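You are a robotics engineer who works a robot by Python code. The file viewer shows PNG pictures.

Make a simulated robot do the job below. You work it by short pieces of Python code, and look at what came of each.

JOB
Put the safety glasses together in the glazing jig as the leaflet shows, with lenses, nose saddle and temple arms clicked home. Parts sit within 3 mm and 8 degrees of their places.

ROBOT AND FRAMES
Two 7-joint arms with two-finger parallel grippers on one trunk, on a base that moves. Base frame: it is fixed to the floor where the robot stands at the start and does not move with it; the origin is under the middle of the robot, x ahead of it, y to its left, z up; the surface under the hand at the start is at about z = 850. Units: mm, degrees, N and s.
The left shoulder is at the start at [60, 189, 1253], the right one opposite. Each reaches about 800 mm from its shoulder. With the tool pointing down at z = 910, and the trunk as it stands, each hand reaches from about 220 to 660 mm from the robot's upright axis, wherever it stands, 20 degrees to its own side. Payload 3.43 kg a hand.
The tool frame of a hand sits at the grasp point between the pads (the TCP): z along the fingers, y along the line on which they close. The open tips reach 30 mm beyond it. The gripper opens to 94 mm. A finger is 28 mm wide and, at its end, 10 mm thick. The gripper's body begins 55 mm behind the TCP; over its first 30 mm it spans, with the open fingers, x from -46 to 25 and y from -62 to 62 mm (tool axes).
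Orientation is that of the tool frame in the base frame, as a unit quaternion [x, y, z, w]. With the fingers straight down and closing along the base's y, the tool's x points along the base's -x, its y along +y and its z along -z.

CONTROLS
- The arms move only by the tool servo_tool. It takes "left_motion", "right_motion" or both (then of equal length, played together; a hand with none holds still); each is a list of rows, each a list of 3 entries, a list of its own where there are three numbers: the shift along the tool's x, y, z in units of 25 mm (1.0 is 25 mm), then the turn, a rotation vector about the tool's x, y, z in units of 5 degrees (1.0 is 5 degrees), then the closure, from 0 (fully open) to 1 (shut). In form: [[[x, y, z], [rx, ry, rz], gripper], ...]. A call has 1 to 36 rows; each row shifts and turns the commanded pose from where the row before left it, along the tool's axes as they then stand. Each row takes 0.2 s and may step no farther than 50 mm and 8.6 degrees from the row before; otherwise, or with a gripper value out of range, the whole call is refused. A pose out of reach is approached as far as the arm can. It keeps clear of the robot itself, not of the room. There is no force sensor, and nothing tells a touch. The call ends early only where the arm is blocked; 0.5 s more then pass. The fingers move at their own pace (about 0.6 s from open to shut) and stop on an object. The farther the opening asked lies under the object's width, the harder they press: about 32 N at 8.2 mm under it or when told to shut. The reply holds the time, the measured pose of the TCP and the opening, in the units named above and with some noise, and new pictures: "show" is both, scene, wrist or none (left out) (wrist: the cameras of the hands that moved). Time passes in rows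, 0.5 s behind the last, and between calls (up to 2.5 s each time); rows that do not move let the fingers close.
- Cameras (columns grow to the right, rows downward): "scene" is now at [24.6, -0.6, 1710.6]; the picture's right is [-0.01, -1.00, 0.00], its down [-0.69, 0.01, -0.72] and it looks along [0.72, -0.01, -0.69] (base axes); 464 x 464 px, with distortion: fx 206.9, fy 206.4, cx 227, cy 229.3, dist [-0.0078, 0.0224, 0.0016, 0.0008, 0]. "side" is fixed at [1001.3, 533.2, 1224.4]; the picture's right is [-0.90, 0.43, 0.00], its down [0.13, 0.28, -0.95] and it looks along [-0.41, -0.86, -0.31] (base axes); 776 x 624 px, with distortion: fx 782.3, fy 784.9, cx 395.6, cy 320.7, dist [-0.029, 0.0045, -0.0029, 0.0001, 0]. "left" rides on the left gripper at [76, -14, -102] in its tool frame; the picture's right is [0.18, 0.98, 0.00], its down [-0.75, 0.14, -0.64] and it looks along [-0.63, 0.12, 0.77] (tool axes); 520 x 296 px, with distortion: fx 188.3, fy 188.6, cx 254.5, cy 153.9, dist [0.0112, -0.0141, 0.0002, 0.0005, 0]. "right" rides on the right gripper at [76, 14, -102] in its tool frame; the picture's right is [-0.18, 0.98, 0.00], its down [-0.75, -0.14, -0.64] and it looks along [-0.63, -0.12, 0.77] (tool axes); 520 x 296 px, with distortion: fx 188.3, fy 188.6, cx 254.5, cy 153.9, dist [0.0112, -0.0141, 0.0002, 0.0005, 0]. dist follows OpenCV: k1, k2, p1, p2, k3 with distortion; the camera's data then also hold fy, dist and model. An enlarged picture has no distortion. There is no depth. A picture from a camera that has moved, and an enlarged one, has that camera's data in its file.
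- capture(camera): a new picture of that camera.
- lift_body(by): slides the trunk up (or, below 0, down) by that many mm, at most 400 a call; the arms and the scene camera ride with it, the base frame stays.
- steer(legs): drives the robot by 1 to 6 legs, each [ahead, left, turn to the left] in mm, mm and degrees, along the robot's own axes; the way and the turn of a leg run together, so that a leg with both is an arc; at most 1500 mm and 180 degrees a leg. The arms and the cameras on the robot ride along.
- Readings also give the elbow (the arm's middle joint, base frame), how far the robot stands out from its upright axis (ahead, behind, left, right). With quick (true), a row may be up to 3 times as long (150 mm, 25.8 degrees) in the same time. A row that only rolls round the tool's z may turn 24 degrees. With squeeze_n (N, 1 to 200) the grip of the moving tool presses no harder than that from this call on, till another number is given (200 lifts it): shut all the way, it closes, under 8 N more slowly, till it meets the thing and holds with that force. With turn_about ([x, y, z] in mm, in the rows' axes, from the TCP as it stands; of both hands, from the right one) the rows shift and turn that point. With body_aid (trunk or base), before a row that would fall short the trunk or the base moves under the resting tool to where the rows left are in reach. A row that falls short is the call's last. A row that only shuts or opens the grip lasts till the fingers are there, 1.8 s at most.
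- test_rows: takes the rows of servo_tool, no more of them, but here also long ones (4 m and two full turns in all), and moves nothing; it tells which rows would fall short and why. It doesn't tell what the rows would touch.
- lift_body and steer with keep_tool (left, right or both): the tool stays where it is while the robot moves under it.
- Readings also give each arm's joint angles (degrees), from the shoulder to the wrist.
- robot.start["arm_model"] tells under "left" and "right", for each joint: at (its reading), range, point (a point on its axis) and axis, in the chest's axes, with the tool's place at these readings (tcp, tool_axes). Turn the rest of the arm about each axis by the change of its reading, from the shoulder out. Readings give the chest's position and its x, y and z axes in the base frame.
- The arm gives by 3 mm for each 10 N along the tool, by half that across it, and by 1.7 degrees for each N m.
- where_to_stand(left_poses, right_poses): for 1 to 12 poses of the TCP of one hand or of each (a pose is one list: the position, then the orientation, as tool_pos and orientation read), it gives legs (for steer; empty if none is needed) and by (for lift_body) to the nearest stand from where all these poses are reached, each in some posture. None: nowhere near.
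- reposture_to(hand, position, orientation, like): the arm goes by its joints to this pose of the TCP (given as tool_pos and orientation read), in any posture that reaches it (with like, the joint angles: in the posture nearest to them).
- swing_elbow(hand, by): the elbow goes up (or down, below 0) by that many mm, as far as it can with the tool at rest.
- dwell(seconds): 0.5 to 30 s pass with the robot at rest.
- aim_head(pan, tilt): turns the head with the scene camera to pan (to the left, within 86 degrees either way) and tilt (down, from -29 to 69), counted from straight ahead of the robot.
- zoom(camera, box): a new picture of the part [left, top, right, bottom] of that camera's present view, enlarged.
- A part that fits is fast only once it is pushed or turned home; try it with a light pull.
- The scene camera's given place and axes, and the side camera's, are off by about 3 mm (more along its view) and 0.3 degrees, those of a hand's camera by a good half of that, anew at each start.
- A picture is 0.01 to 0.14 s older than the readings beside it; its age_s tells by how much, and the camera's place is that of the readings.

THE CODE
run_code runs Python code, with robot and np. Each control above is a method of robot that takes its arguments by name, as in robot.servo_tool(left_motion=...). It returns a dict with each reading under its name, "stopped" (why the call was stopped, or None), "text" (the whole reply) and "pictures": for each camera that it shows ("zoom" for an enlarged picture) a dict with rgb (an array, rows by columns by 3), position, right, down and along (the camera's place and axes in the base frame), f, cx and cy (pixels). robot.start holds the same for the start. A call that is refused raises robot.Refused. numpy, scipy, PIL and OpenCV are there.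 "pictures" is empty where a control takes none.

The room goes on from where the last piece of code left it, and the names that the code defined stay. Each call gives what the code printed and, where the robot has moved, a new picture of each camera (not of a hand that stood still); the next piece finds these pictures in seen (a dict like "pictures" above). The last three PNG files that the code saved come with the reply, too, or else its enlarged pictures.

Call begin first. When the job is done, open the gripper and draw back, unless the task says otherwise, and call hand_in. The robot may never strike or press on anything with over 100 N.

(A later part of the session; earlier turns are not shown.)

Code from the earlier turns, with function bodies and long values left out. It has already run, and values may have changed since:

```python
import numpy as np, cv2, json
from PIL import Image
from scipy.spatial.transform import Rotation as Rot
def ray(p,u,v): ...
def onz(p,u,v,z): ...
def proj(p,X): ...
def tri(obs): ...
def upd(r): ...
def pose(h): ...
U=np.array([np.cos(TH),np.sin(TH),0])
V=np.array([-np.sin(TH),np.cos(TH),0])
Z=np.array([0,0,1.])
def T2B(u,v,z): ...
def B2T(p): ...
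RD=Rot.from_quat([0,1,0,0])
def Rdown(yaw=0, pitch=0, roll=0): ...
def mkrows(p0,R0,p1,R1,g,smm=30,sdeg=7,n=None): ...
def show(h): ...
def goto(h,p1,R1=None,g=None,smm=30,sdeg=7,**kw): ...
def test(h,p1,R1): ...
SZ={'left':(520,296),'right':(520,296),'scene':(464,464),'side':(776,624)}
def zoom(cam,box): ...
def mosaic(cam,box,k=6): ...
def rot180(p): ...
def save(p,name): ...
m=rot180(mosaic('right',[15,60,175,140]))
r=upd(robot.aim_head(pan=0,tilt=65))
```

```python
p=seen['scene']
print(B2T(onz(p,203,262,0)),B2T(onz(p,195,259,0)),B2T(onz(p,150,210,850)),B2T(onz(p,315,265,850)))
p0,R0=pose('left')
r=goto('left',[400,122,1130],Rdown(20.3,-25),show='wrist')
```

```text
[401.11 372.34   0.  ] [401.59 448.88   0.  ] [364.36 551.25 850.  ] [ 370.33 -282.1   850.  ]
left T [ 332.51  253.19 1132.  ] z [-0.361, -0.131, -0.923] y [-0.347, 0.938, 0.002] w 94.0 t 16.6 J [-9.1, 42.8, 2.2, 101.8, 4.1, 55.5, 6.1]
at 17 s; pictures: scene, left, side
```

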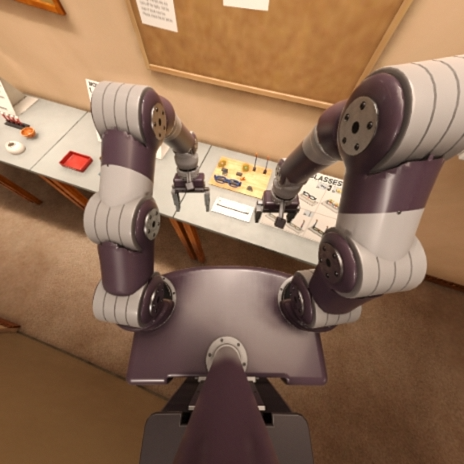

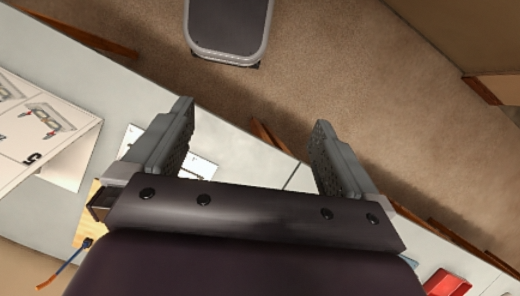

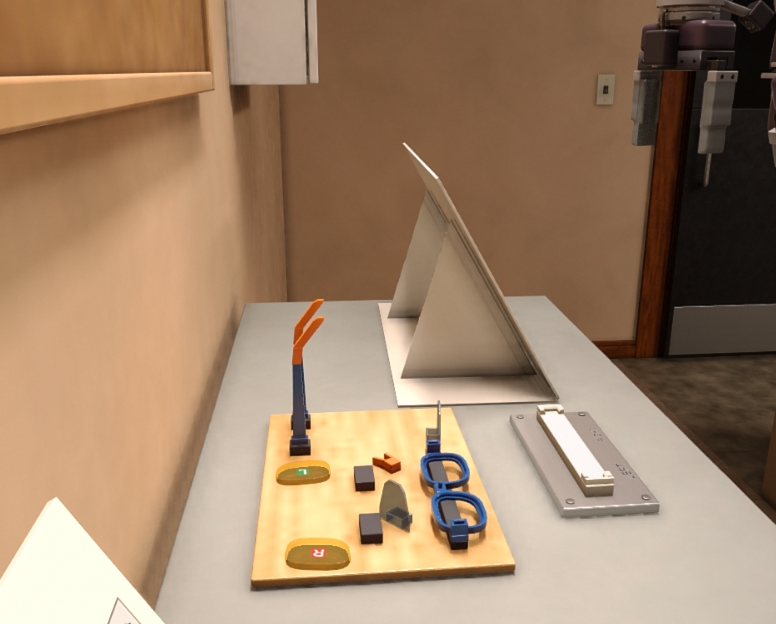

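```python
p=seen['left']
for uv in [(190,58),(259,69),(186,40),(266,50),(225,62)]:
    print(uv,[onz(p,*uv,z) for z in (0,150,300)])
print(B2T(onz(p,252,118,0)),B2T(onz(p,139,57,0)))
ps=[list(T2B(u,v,z))+list(Rdown(y).as_quat()) for u,v,z,y in [(790,300,890,0),(790,80,950,0),(525,240,900,0),(525,90,900,0),(790,150,1050,0)]]
print(robot.where_to_stand(right_poses=ps)['text'])
print(robot.where_to_stand(left_poses=ps)['text'])
z=zoom('left',[150,0,320,97])
```

```text
(190, 58) [array([ 222.43, -213.03,    0.  ]), array([ 239.83, -174.73,  150.  ]), array([ 257.23, -136.44,  300.  ])]
(259, 69) [array([208.41, 199.63,   0.  ]), array([227.49, 188.62, 150.  ]), array([246.57, 177.62, 300.  ])]
(186, 40) [array([ 132.84, -241.72,    0.  ]), array([ 160.95, -200.  ,  150.  ]), array([ 189.05, -158.28,  300.  ])]
(266, 50) [array([ 98.67, 222.56,   0.  ]), array([130.86, 208.82, 150.  ]), array([163.05, 195.07, 300.  ])]
(225, 62) [array([206.9 ,  -8.86,   0.  ]), array([226.16,   5.04, 150.  ]), array([245.41,  18.94, 300.  ])]
[404.93 369.83   0.  ] [ 425.48 -374.66    0.  ]
legs: [[225.0, 75.0, 0.0], [0.0, 0.0, 30.0]]
by: -100.0
legs: [[300.0, -75.0, 0.0], [0.0, 0.0, -15.0]]
by: -100.0
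at 17 s; pictures: scene, side, 061_zoom.png
```

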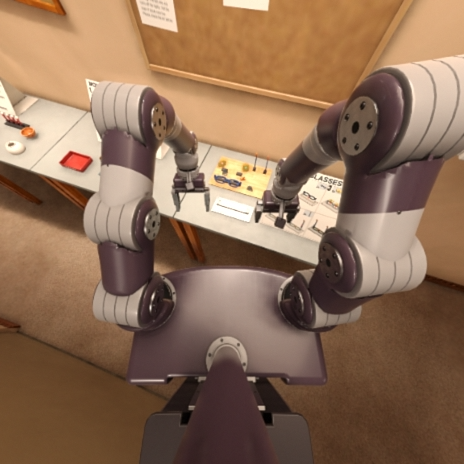

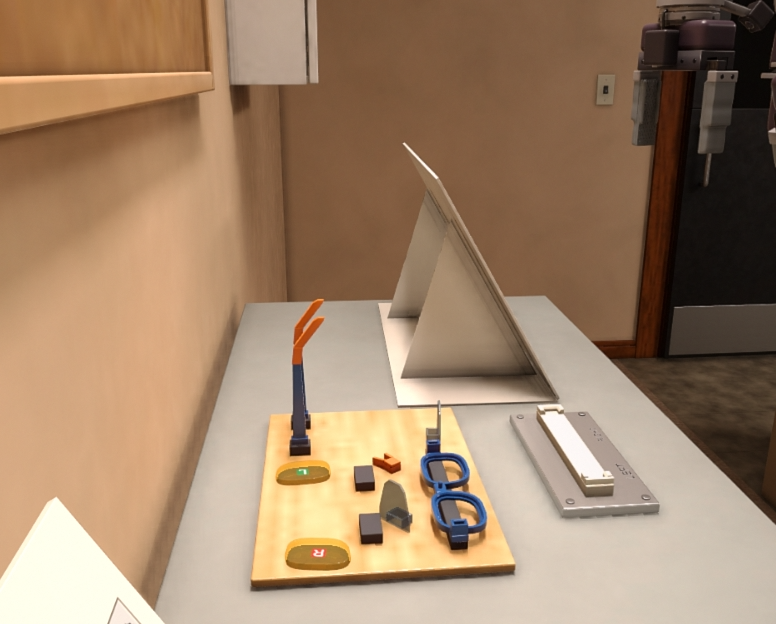

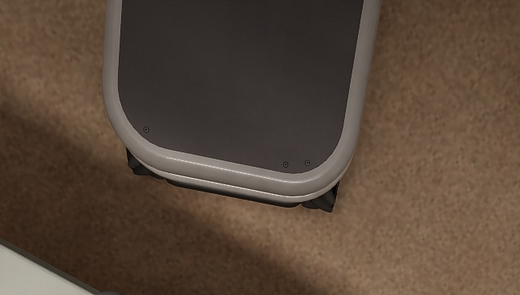

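```python
r=goto('left',[380,122,1165],RD)
r=upd(robot.steer(legs=[[0,0,-20.3],[200,90,0]]))
print(r['text']);show('left');show('right')
r=upd(robot.aim_head(pan=8,tilt=60))
```

```text
left T [ 312.65  247.22 1167.8 ] z [0.003, -0.001, -1.0] y [-0.347, 0.938, -0.002] w 94.0 t 17.9 J [-11.6, 23.7, 6.2, 123.6, 0.4, 26.2, 11.2]
time: 21.2
left_tool_pos: [621.2, -6.9, 1165.9]
left_orientation: [0.18, 0.984, -0.003, -0.001]
left_width: 94.0
left_joint angles: [-11.5, 23.9, 6.2, 123.4, 0.5, 26.4, 11.1]
left_elbow: [488.8, 76.9, 1596.5]
right_tool_pos: [477.4, -244.1, 1169.2]
right_orientation: [0.18, 0.984, 0.002, -0.001]
right_width: 94.1
right_joint angles: [-8.1, 11.1, 17.1, 129.4, 0.5, 22.4, 7.8]
right_elbow: [343.3, -214.0, 1611.6]
trunk travel left (down, up): [-905.0, 85.0]
robot x, y, heading: [219.9, 14.0, -20.7]
stands out: [431.0, 230.0, 267.0, 262.0]
chest position: [224.3, 11.6, 1332.7]
chest axes: [[0.9359, -0.3523, -0.0027], [0.3523, 0.9359, -0.0004], [0.0027, -0.0006, 1.0]]
head pan, tilt: [0.1, 65.0]
left T [ 585.01  209.04 1165.9 ] z [-0.001, -0.006, -1.0] y [0.008, 1.0, -0.006] w 94.0 t 21.2 J [-11.5, 23.9, 6.2, 123.4, 0.5, 26.4, 11.1]
right T [ 532.44  -63.31 1169.2 ] z [-0.003, 0.004, -1.0] y [0.008, 1.0, 0.004] w 94.1 t 21.2 J [-8.1, 11.1, 17.1, 129.4, 0.5, 22.4, 7.8]
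at 22 s; pictures: scene, right, left, side
```

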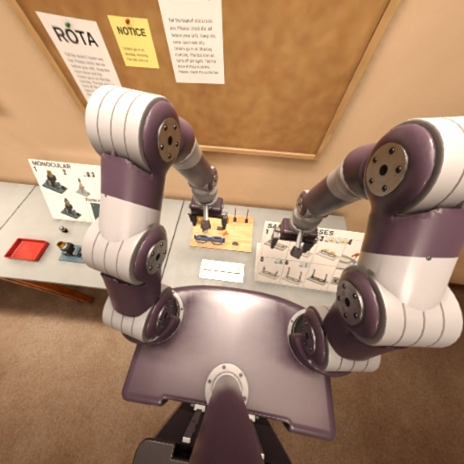

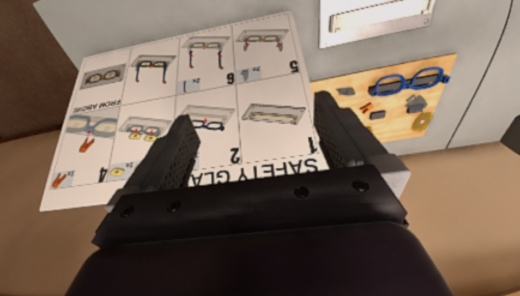

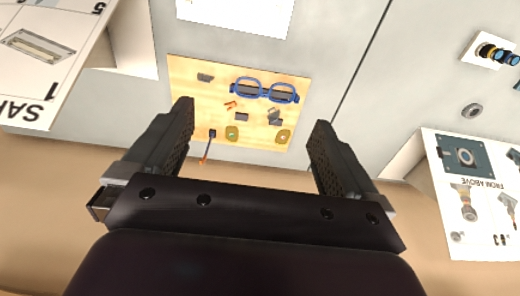

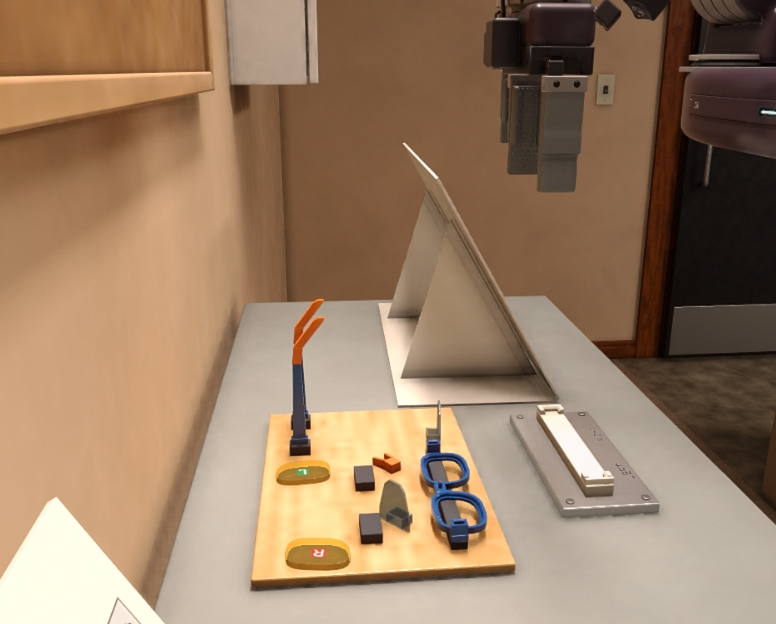

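```python
r=upd(robot.lift_body(by=-70));show('left');show('right')
sd_tray=mosaic('side',[245,290,525,595]);
sd_jig=mosaic('side',[500,395,670,525])
save(sd_tray,'s1.png');save(sd_jig,'s2.png');print(sd_tray['rgb'].shape,sd_jig['rgb'].shape)
```

```text
left T [ 582.34  208.48 1096.8 ] z [0.001, -0.004, -1.0] y [0.008, 1.0, -0.004] w 94.0 t 23.7 J [-11.6, 23.9, 6.8, 123.1, 0.5, 26.2, 11.1]
right T [ 530.11  -64.81 1101.1 ] z [-0.001, 0.004, -1.0] y [0.008, 1.0, 0.004] w 94.1 t 23.7 J [-8.0, 11.5, 16.7, 129.7, 0.4, 22.0, 7.7]
(1834, 1683, 3) (783, 1021, 3)
at 24 s; pictures: scene, right, left, side, s1.png, s2.png
```

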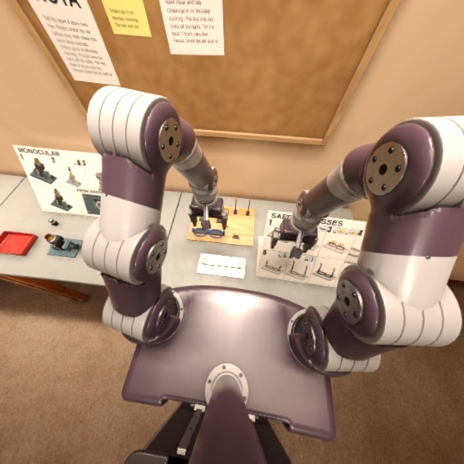

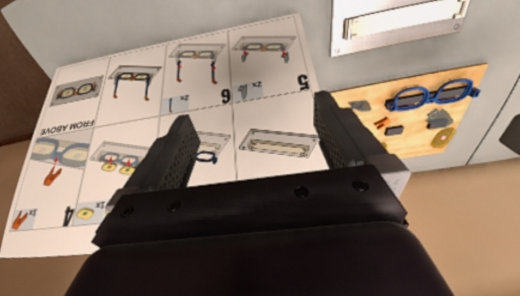

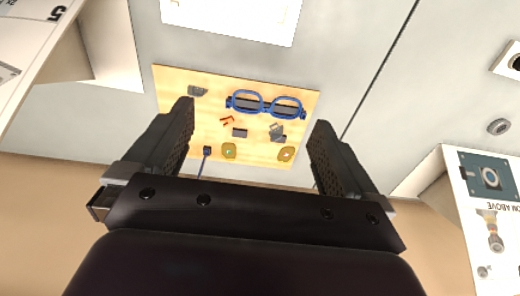

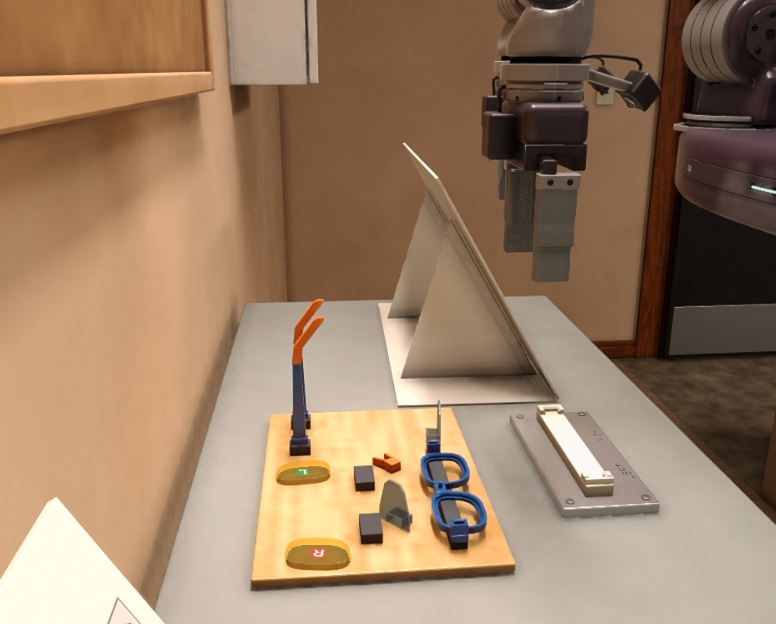

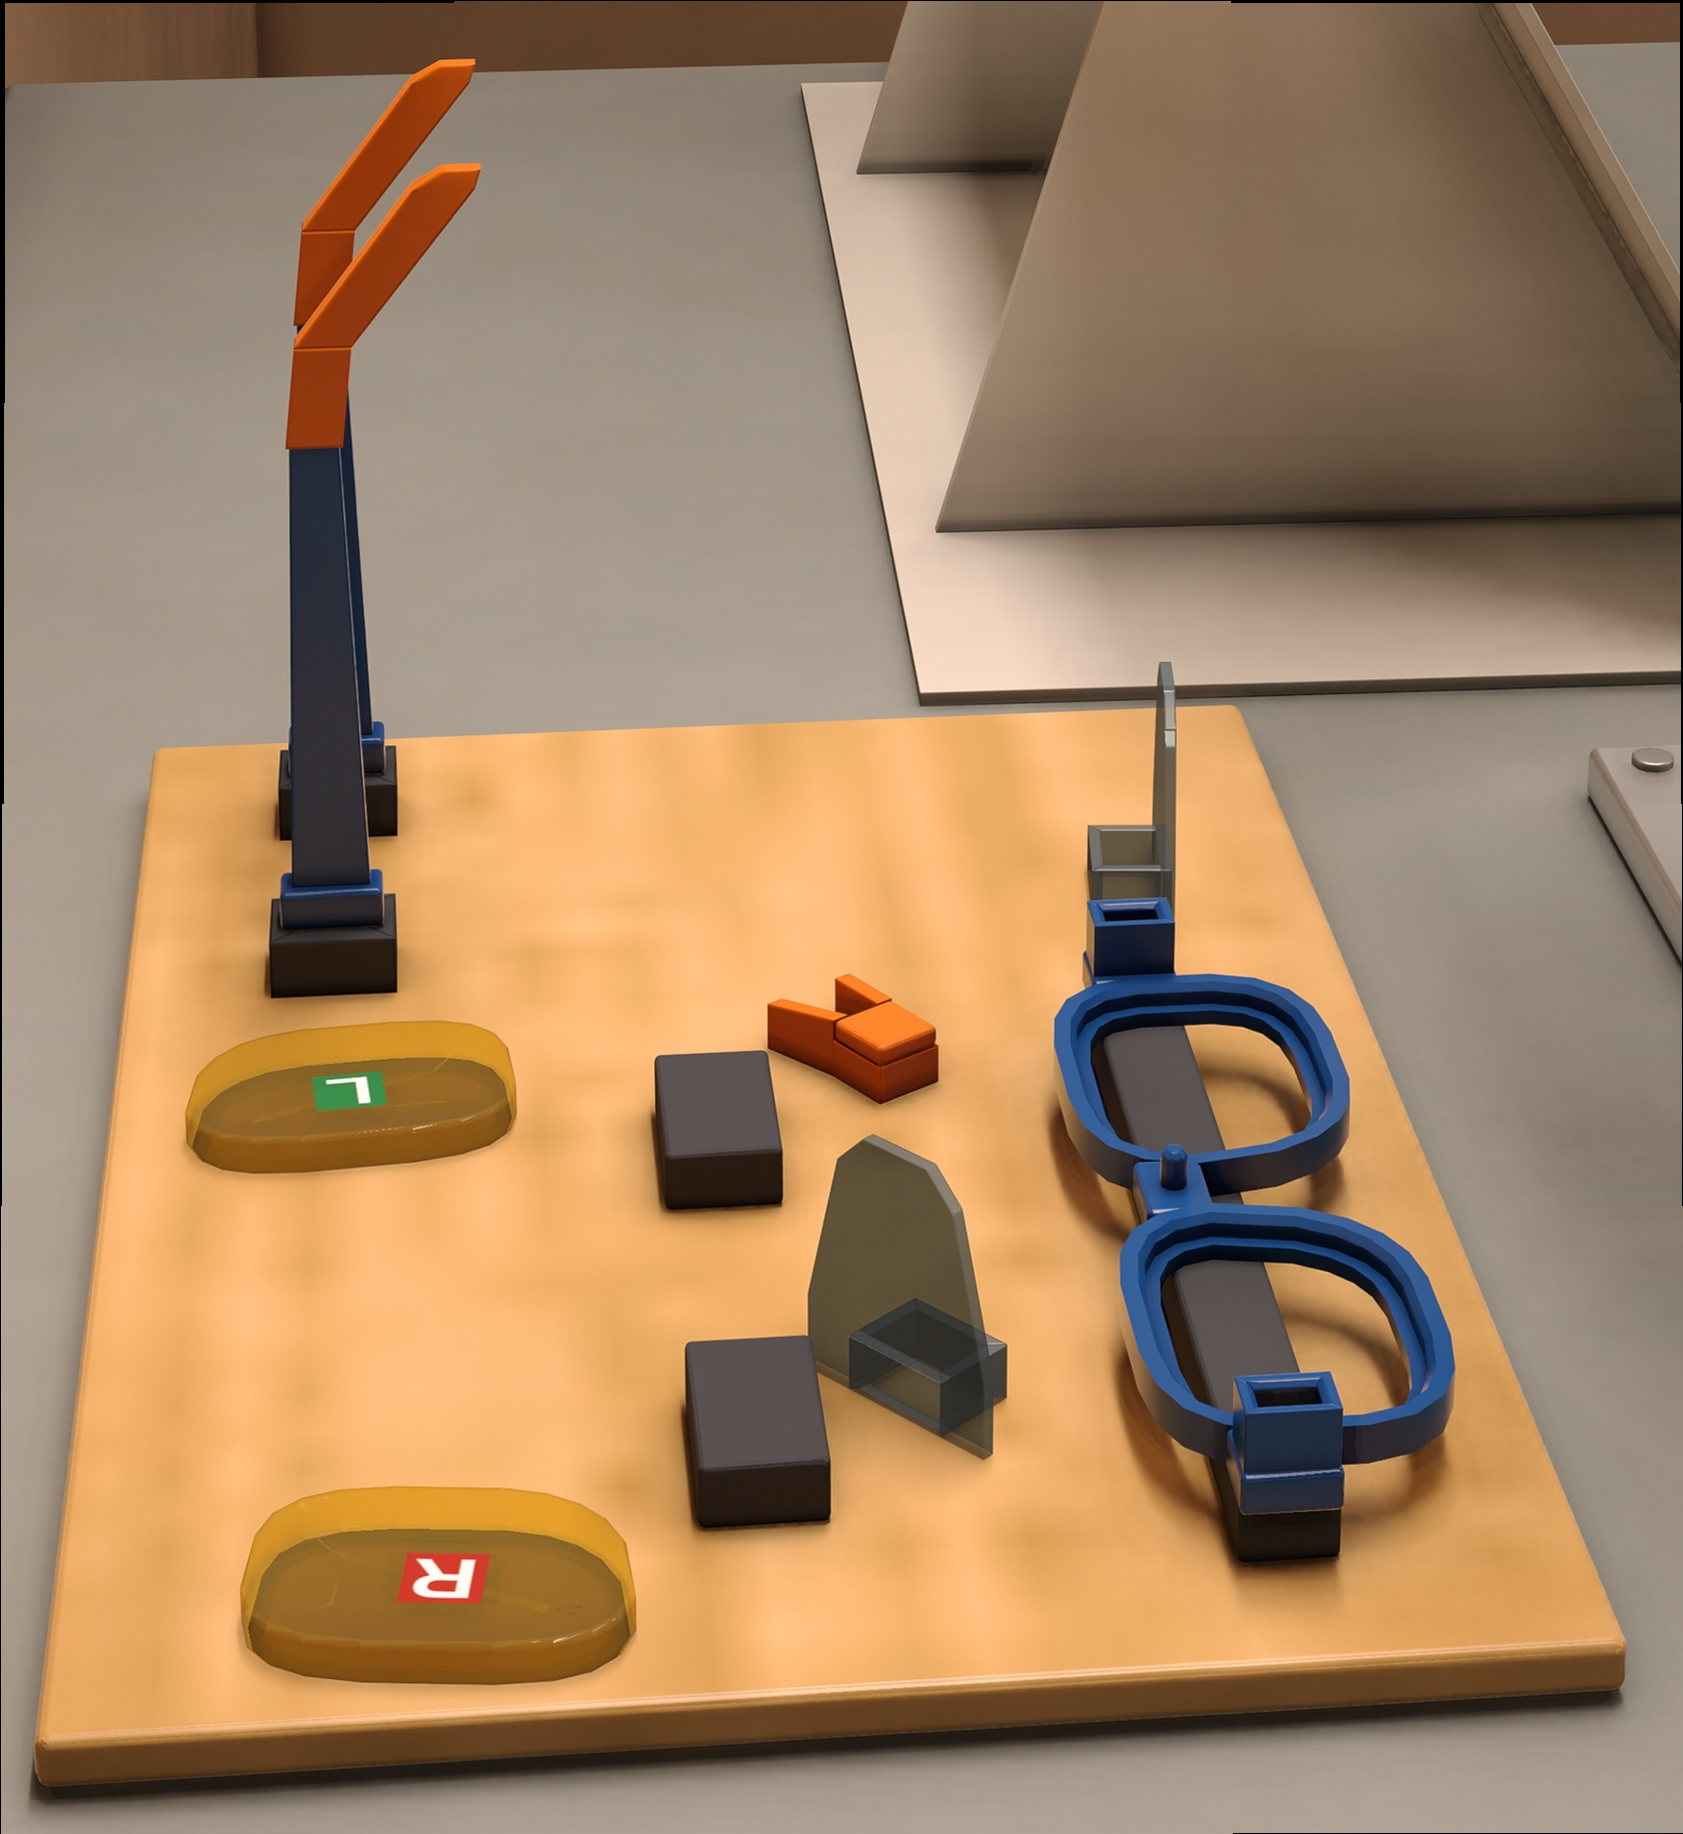

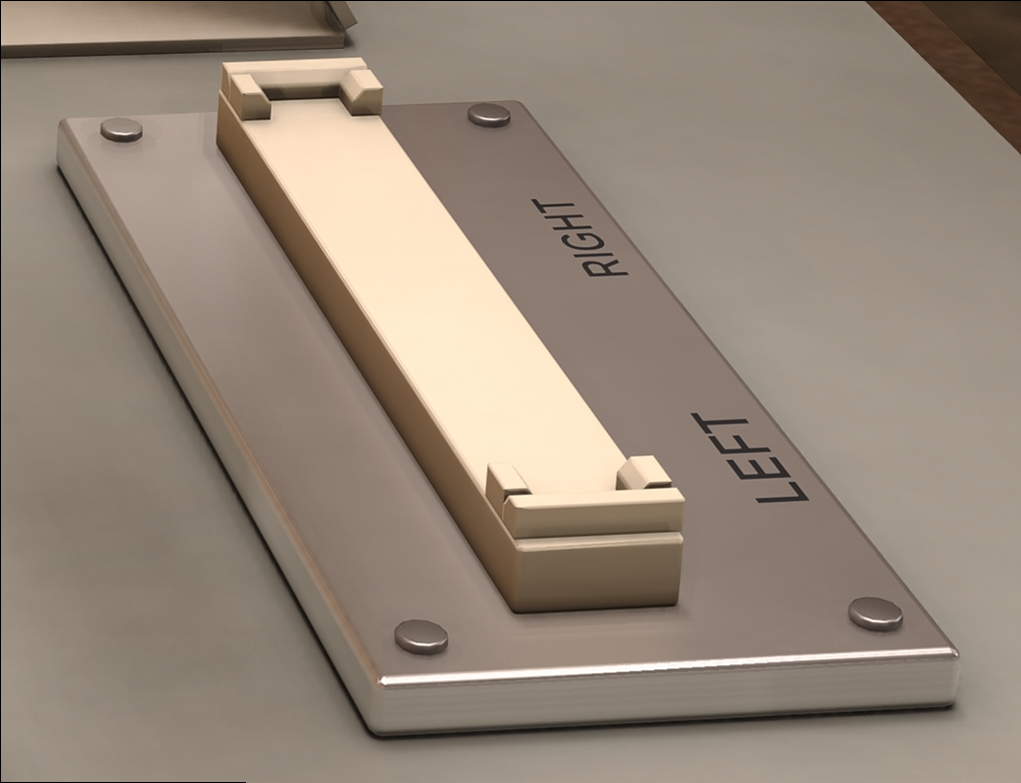

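```python
r=goto('left',T2B(680,190,1090),Rdown(0,0))
w1=rot180(mosaic('left',[135,0,345,160]));save(w1,'w1.png');print(w1['rgb'].shape)
```

```text
left T [ 681.13  190.75 1089.9 ] z [0.0, -0.002, -1.0] y [-0.003, 1.0, -0.002] w 94.0 t 25.0 J [-11.2, 38.6, 2.1, 101.0, 0.1, 38.1, 11.6]
(962, 1262, 3)
at 25 s; pictures: scene, left, side, w1.png
```

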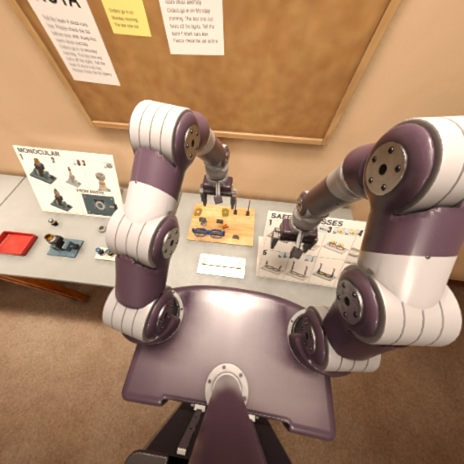

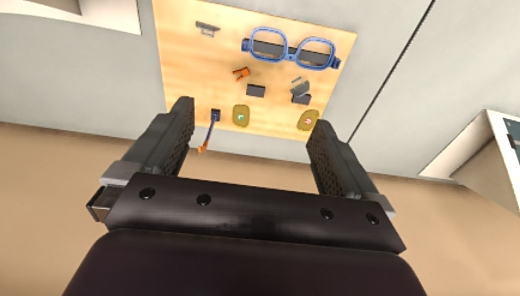

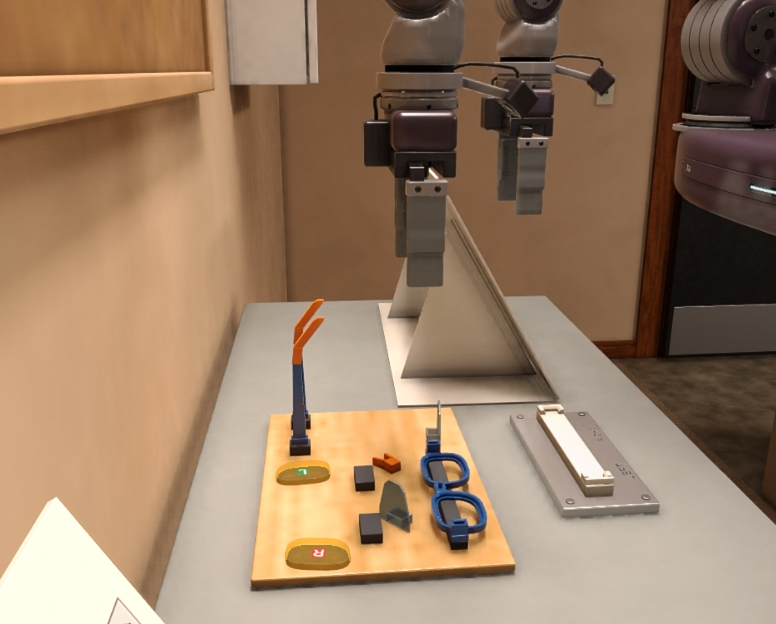

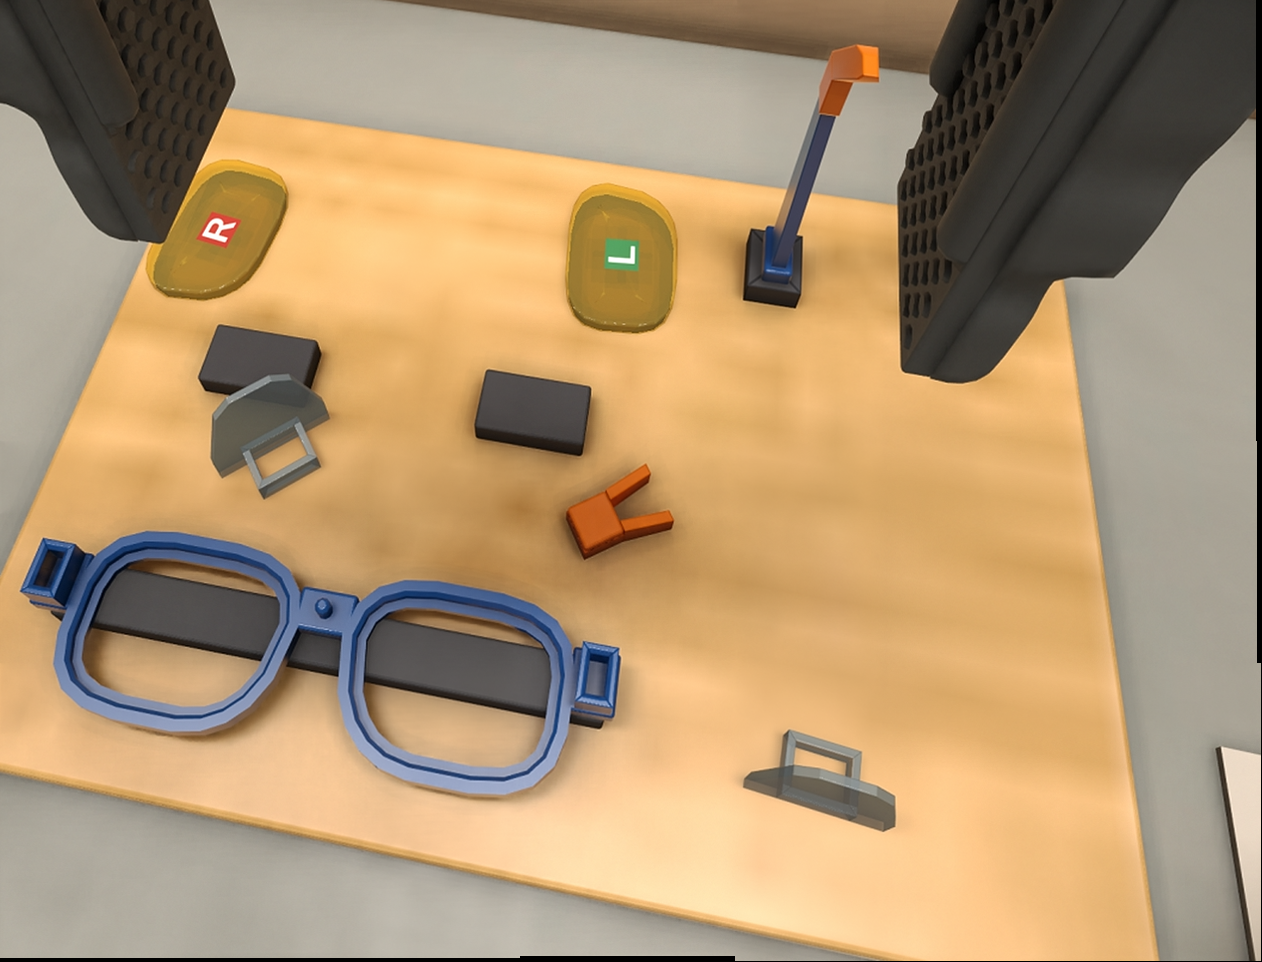

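```python
pts={'Lst':((621,255),(349,1091)),'Rst':((219,230),(444,1578)),'peg':((323,604),(1174,1149)),'tiptop':((868,76),(470,168)),'sad1':((648,466),(768,1004)),'sad2':((672,516),(838,979)),
'blk':((487,372),(665,1155)),'lugL':((23,583),(1341,1408)),'shA':((790,730),(1093,869)),'shB':((893,825),(1175,860))}
for k,(a,b) in pts.items():
    X,e=tri([(w1,*a),(sd_tray,*b)]);print(k,B2T(X),e)
for i in range(4):
    r=upd(robot.dwell(seconds=0.5));print(r['left_tool_pos'],r['left_orientation'],r['left_joint angles'],r['chest position'])
print({a:b for a,b in w1.items() if a!='rgb'})
c=robot.capture(camera='left');print(c.keys());print({a:b for a,b in c['pictures']['left'].items() if a!='rgb'})
```

```text
Lst [785.94 184.62 862.72] [1.83, 1.83]
Rst [770.09 317.1  862.93] [1.68, 1.68]
peg [663.79 244.55 879.64] [1.79, 1.79]
tiptop [762.75 135.3  999.32] [1.66, 1.66]
sad1 [718.8  167.38 865.55] [1.76, 1.76]
sad2 [706.69 159.01 865.06] [1.62, 1.62]
blk [737.06 218.36 867.64] [1.41, 1.41]
lugL [653.02 320.1  883.46] [2.25, 2.25]
shA [660.57 124.48 865.96] [1.93, 1.93]
shB [644.71  97.39 854.35] [4.37, 4.37]
[705.0, -57.8, 1090.1] [0.175, 0.985, -0.001, 0.0] [-11.2, 38.5, 2.1, 101.0, 0.1, 38.1, 11.6] [222.5, 11.9, 1264.1]
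[704.8, -57.7, 1090.2] [0.175, 0.985, -0.001, 0.0] [-11.2, 38.5, 2.1, 101.1, 0.1, 38.1, 11.6] [222.3, 12.0, 1264.2]
[704.8, -57.7, 1090.2] [0.175, 0.985, -0.001, 0.0] [-11.2, 38.5, 2.1, 101.1, 0.1, 38.1, 11.6] [222.3, 12.0, 1264.2]
[704.8, -57.7, 1090.2] [0.175, 0.985, -0.001, 0.0] [-11.2, 38.5, 2.1, 101.1, 0.1, 38.1, 11.6] [222.3, 12.0, 1264.2]
{'position': array([ 627.3,  -43.3, 1192.6]), 'right': array([-0.17, -0.99,  0.  ]), 'down': array([-0.76,  0.12, -0.64]), 'along': array([ 0.63, -0.11, -0.77]), 'f': np.float64(1128.4416666666666), 'cx': np.float64(539.9581437520607), 'cy': np.float64(34.888401073044975)}
dict_keys(['stopped', 'text', 'taken', 'pictures'])
{'position': array([ 627. ,  -43.5, 1192.8]), 'right': array([ 0.17,  0.99, -0.  ]), 'down': array([ 0.75, -0.12,  0.64]), 'along': array([ 0.63, -0.11, -0.77]), 'f': 188.3, 'cx': 254.5, 'cy': 153.9, 'fy': 188.6, 'dist': array([ 0.01, -0.01,  0.  ,  0.  ,  0.  ]), 'model': 'radial', 'age_s': 0.042}
at 27 s; pictures: scene, side
```

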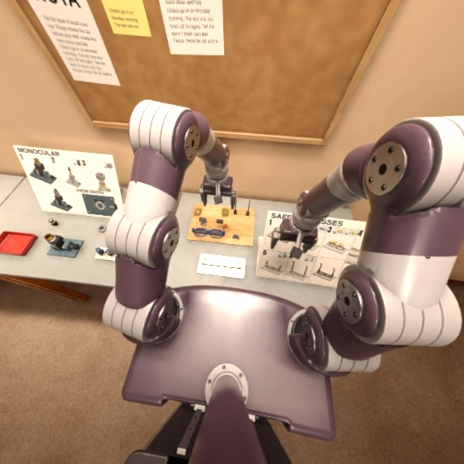

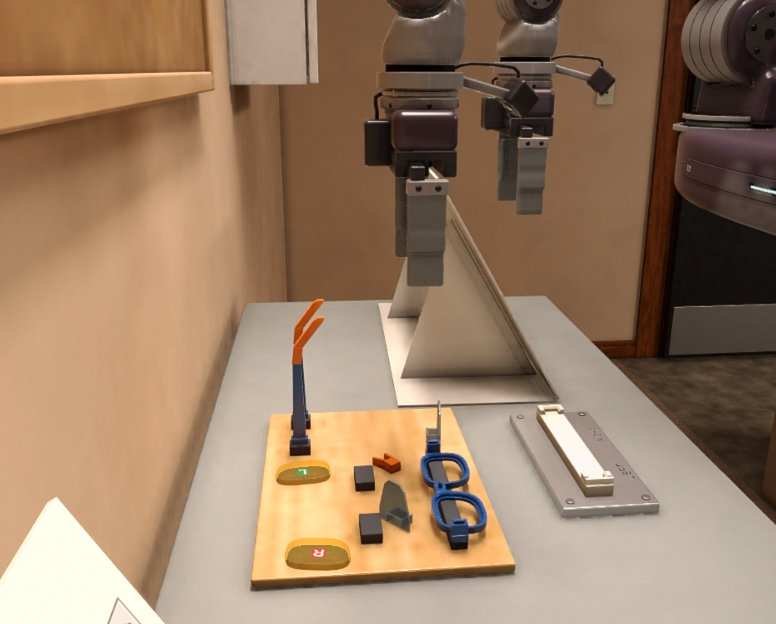

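```python
r=goto('left',T2B(545,165,990),Rdown(0,0))
w2=rot180(mosaic('left',[120,0,370,130]));save(w2,'w1.png');print(w2['rgb'].shape)
```

```text
left T [542.22 164.75 990.2 ] z [0.002, -0.002, -1.0] y [-0.005, 1.0, -0.002] w 94.0 t 28.7 J [-21.3, 35.3, 17.9, 121.6, -0.3, 5.0, 22.1]
(779, 1495, 3)
at 29 s; pictures: scene, left, side, w1.png
```

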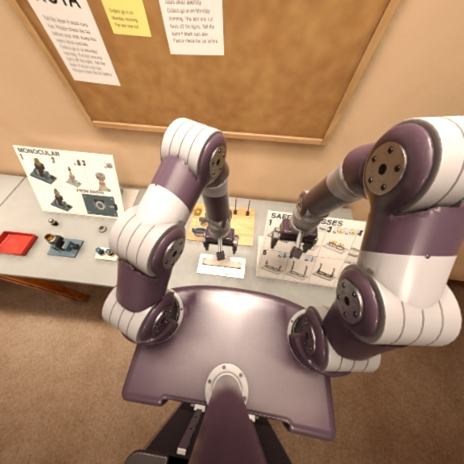

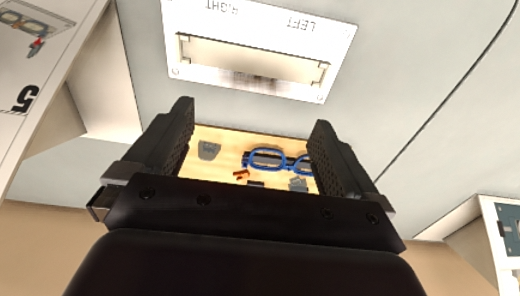

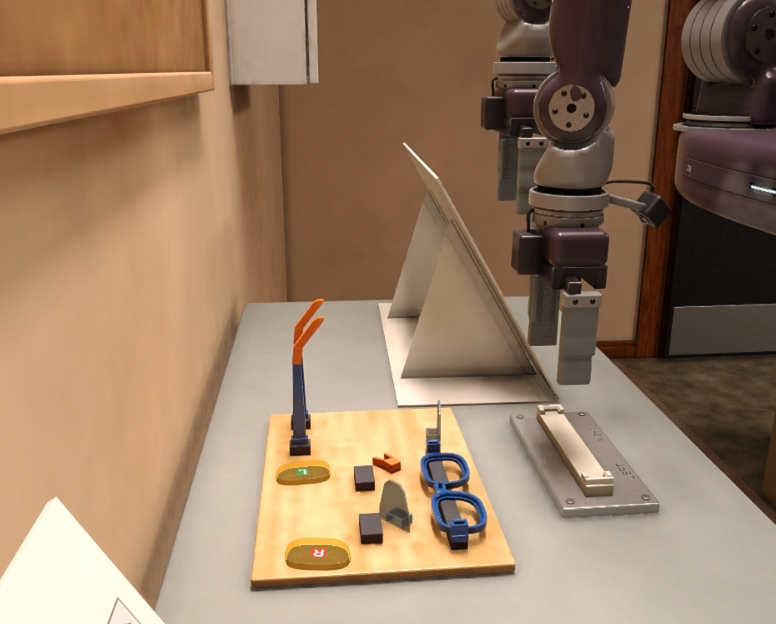

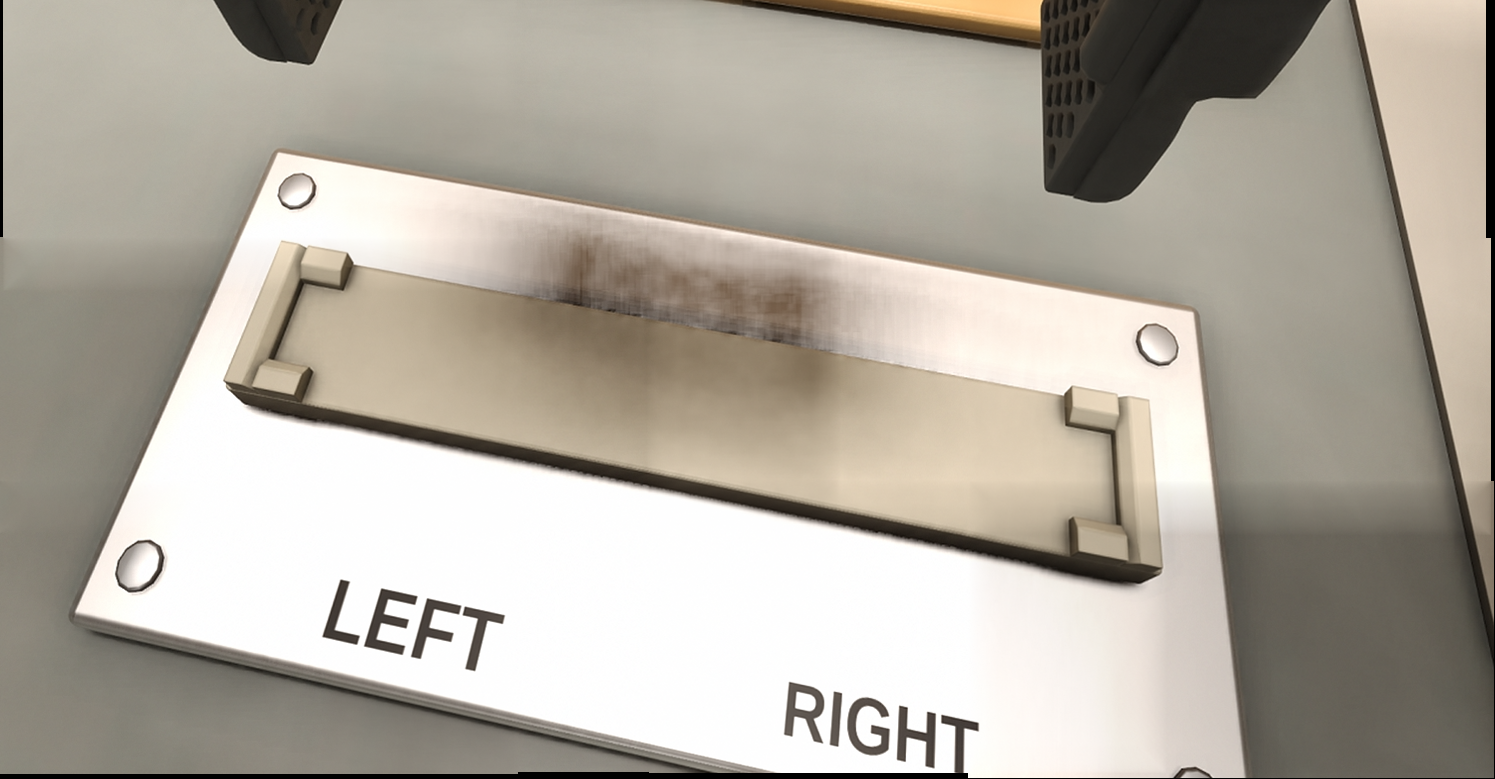

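```python
def camR(p):
    M=np.stack([p['right'],p['down'],p['along']],1);u,s,vt=np.linalg.svd(M);return Rot.from_matrix(u@vt)
def cap(cam): return robot.capture(camera=cam)['pictures'][cam]
def look(cam,X,p=None,k=6):
    if p is None:p=cap(cam)
    W,H=SZ[cam];w,h=W/k,H/k
    if (np.array(X)-p['position'])@p['along']<20:return None
    u,v=proj(p,X)[0]
    if not(4<u<W-4 and 4<v<H-4):return None
    x=min(max(u-w/2,0),W-w-1);y=min(max(v-h/2,0),H-h-1)
    return zoom(cam,[x,y,x+w,y+h])
F={}
F['LEFT']=tri([(w2,412,625),(sd_jig,752,457)])[0];F['RIGHT']=tri([(w2,880,727),(sd_jig,580,238)])[0]
F['Ls']=T2B(785.9,184.6,862.7);F['Rs']=T2B(770.1,317.1,862.9)
for k in F:print(k,B2T(F[k]))
VIEWS=[]
def view(h,names):
    upd(robot.dwell(seconds=0.5))
    p=cap(h);d={'h':h,'tool':pose(h),'cam':p,'z':{}}
    for n in names:
        z=look(h,F[n],p)
        if z is not None:d['z'][n]=z
    VIEWS.append(d);print(len(VIEWS)-1,list(d['z']))
view('left',F)
plan=[(520,170,1000,0,0),(490,200,990,45,0),(490,210,1000,90,0),(480,170,1040,90,15),(500,170,1000,-45,0),(480,170,1000,-85,0),(520,170,960,0,20)]
for u,v,z,y,pt in plan:test('left',T2B(u,v,z),Rdown(y,pt))
```

```text
LEFT [478.27 203.66 858.05]
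RIGHT [479.22 122.64 857.29]
Ls [785.9 184.6 862.7]
Rs [770.1 317.1 862.9]
0 ['LEFT', 'RIGHT', 'Ls', 'Rs']
every row is in reach
every row is in reach
every row is in reach
every row is in reach
every row is in reach
every row is in reach
every row is in reach
at 29 s; pictures: scene, side, 122_zoom.png, 123_zoom.png, 124_zoom.png
```

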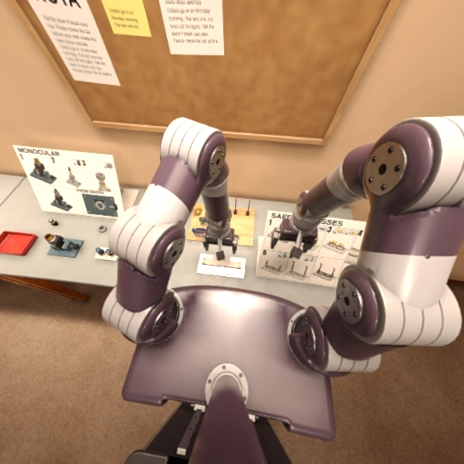

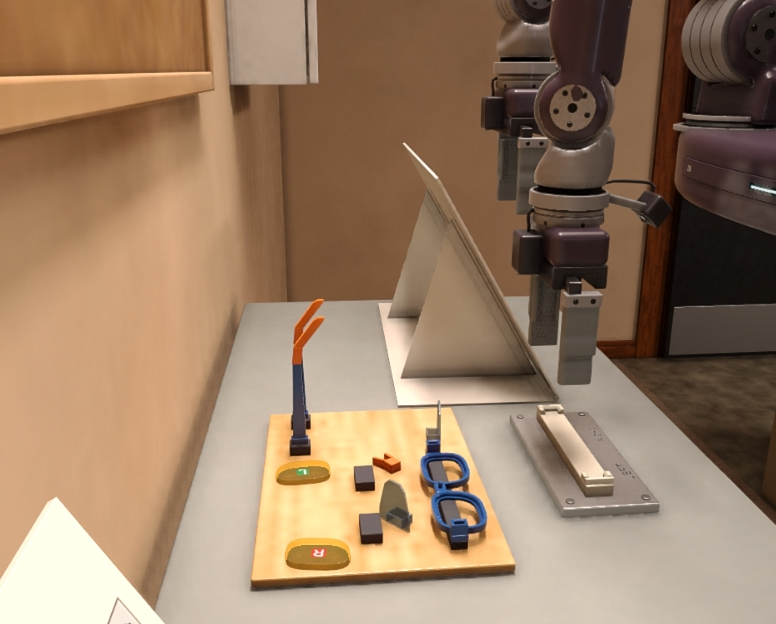

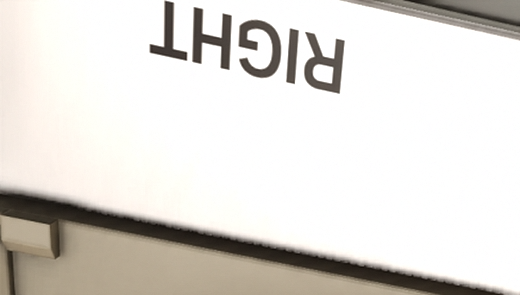

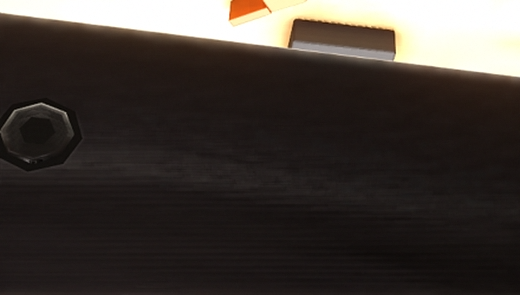

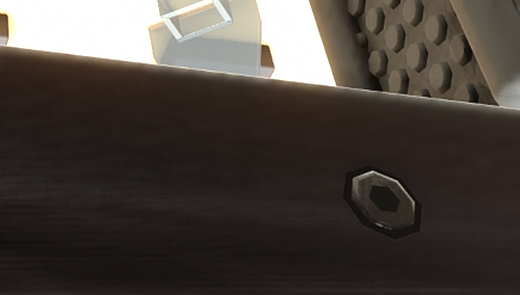

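```python
plan=[(530,165,950,0,0),(520,200,990,45,0),(500,200,1000,90,0),(505,180,960,90,12),(520,200,1000,30,0),(520,170,1000,-45,0),(500,170,1000,-85,0),(510,170,970,-85,-15),(550,170,980,0,-15)]
for u,v,z,y,pt in plan:
    r=goto('left',T2B(u,v,z),Rdown(y,pt))
    if r['stopped']:break
    view('left',['LEFT','RIGHT'])
Image.fromarray(np.zeros((8,8,3),np.uint8)).save('n.png')
```

```text
left T [529.74 164.18 949.2 ] z [-0.004, 0.001, -1.0] y [0.006, 1.0, 0.001] w 94.0 t 30.0 J [-22.6, 37.5, 26.8, 115.8, -5.0, 0.1, 27.6]
1 ['LEFT', 'RIGHT']
left T [518.08 201.77 991.  ] z [0.002, -0.003, -1.0] y [-0.707, 0.707, -0.004] w 94.0 t 32.3 J [-15.9, 22.1, 34.1, 119.5, 1.9, 4.0, 59.4]
2 ['LEFT']
left T [501.   197.48 999.1 ] z [-0.003, -0.0, -1.0] y [-1.0, 0.001, 0.003] w 94.0 t 34.7 J [-17.8, 18.8, 33.5, 123.8, 0.1, 4.0, 108.1]
3 ['LEFT']
left T [504.78 182.67 960.6 ] z [0.003, 0.213, -0.977] y [-1.0, -0.001, -0.003] w 94.0 t 36.0 J [-29.3, 12.8, 61.3, 96.2, -35.4, 18.9, 154.2]
4 ['LEFT']
left T [522.77 199.46 999.3 ] z [0.004, 0.002, -1.0] y [-0.494, 0.87, -0.0] w 94.0 t 38.7 J [-16.6, 37.4, 6.1, 136.0, -39.0, 0.2, 85.7]
5 ['LEFT']
left T [ 517.37  169.1  1000.5 ] z [-0.001, -0.004, -1.0] y [0.71, 0.705, -0.003] w 94.0 t 42.0 J [-22.4, 48.0, -11.8, 143.7, -78.0, -0.3, 55.6]
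6 ['LEFT', 'RIGHT']
left T [499.99 170.24 999.4 ] z [0.003, 0.001, -1.0] y [0.996, 0.086, 0.003] w 94.0 t 44.2 J [-24.0, 32.7, 12.8, 134.4, -96.3, 0.1, 35.5]
7 ['LEFT', 'RIGHT']
left T [511.29 170.26 970.1 ] z [-0.026, 0.259, -0.966] y [0.996, 0.087, -0.004] w 94.0 t 45.8 J [-31.8, 54.7, -11.7, 137.1, -52.5, 14.9, -0.4]
8 ['LEFT', 'RIGHT']
left T [548.37 169.16 979.7 ] z [-0.258, -0.002, -0.966] y [-0.004, 1.0, -0.001] w 94.0 t 49.3 J [-17.2, 55.4, -12.1, 124.9, 10.0, 26.3, 8.1]
9 ['LEFT', 'RIGHT']
at 50 s; pictures: scene, left, side, n.png
```

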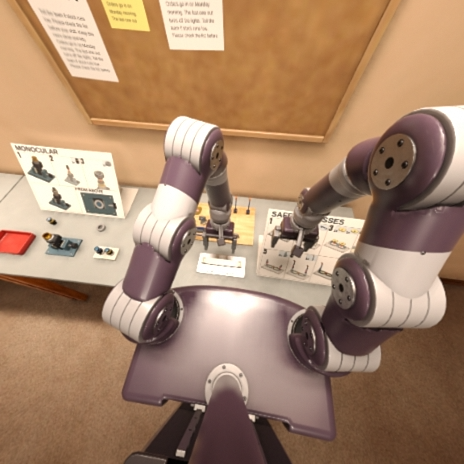

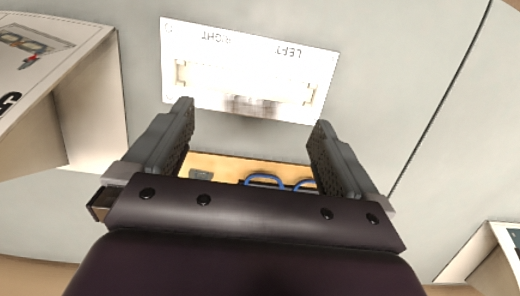

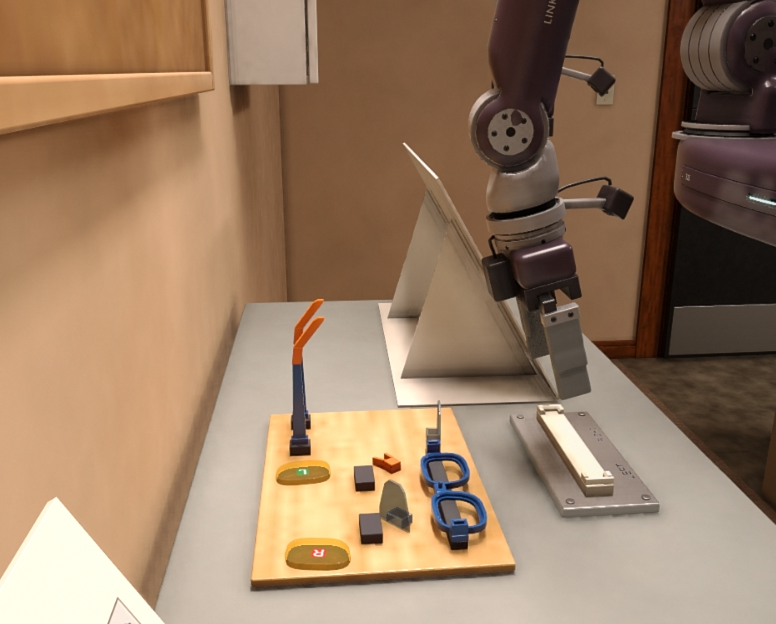

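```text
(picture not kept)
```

```python
r=goto('left',T2B(600,220,1060),Rdown(0,0))
plan=[(720,240,1060,0,0),(750,260,1055,60,0),(750,280,1055,90,0),(740,240,1060,-45,0),(750,200,1060,-85,0),(720,260,1000,0,15)]
for u,v,z,y,pt in plan:
    r=goto('left',T2B(u,v,z),Rdown(y,pt))
    if r['stopped']:break
    view('left',['Ls','Rs'])
def ortho(p,c,half,res=0.1,n=None):
    # top view, rows: +u at top ; cols: +v at left.  c in table coords
    hu,hv=half if np.ndim(half) else (half,half)
    us=c[0]+hu-np.arange(int(round(2*hu/res))+1)*res;vs=c[1]+hv-np.arange(int(round(2*hv/res))+1)*res
    X=us[:,None,None]*U+vs[None,:,None]*V+c[2]*Z-np.array(p['position'])
    d=X@np.array(p['along']);mx=X@np.array(p['right'])/d*p['f']+p['cx'];my=X@np.array(p['down'])/d*p.get('fy',p['f'])+p['cy']
    return cv2.remap(p['rgb'],mx.astype(np.float32),my.astype(np.float32),cv2.INTER_CUBIC)
rows=[]
for n,half in [('LEFT',(9,18)),('RIGHT',(9,18)),('Ls',(9,18)),('Rs',(9,18))]:
    ims=[ortho(v['z'][n],B2T(F[n]),half,0.25) for v in VIEWS if n in v['z']]+[ortho(sd_jig if n in('LEFT','RIGHT') else sd_tray,B2T(F[n]),half,0.25)]
    ims+= [np.zeros_like(ims[0])]*(11-len(ims));rows.append(np.hstack(ims))
save(np.vstack(rows),'n.png')
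```

```text
left T [ 599.33  222.23 1063.6 ] z [0.001, -0.008, -1.0] y [0.002, 1.0, -0.008] w 94.0 t 51.0 J [-8.8, 41.3, -14.3, 131.6, 0.9, 21.2, 8.1]
left T [ 722.95  237.36 1060.  ] z [0.004, 0.003, -1.0] y [-0.005, 1.0, 0.003] w 94.0 t 52.4 J [-4.6, 56.7, -17.8, 101.5, -0.4, 39.5, 5.5]
10 ['Ls', 'Rs']
left T [ 747.92  261.52 1052.1 ] z [-0.003, 0.003, -1.0] y [-0.864, 0.503, 0.004] w 94.0 t 55.1 J [-1.5, 60.4, -16.5, 92.8, -0.3, 43.3, 62.0]
11 ['Ls', 'Rs']
left T [ 750.79  281.46 1055.6 ] z [-0.001, -0.004, -1.0] y [-1.0, -0.002, 0.001] w 94.0 t 57.1 J [0.9, 59.8, -15.6, 91.9, 0.2, 43.8, 89.4]
12 ['Rs']
left T [ 739.93  240.76 1060.1 ] z [0.002, -0.002, -1.0] y [0.71, 0.705, -0.001] w 94.0 t 61.9 J [-4.0, 55.4, -10.7, 92.8, 0.2, 42.4, -41.0]
13 ['Ls', 'Rs']
left T [ 749.51  196.11 1057.8 ] z [0.006, 0.006, -1.0] y [0.997, 0.083, 0.006] w 94.0 t 64.0 J [-9.0, 57.3, -10.4, 87.8, -0.5, 44.9, -75.5]
14 ['Ls']
left T [ 720.55  260.57 1001.6 ] z [0.257, -0.004, -0.966] y [0.001, 1.0, -0.004] w 94.0 t 67.7 J [-1.7, 50.4, 0.5, 106.6, -2.7, 7.4, 4.8]
15 ['Ls', 'Rs']
at 68 s; pictures: scene, left, side, n.png
```

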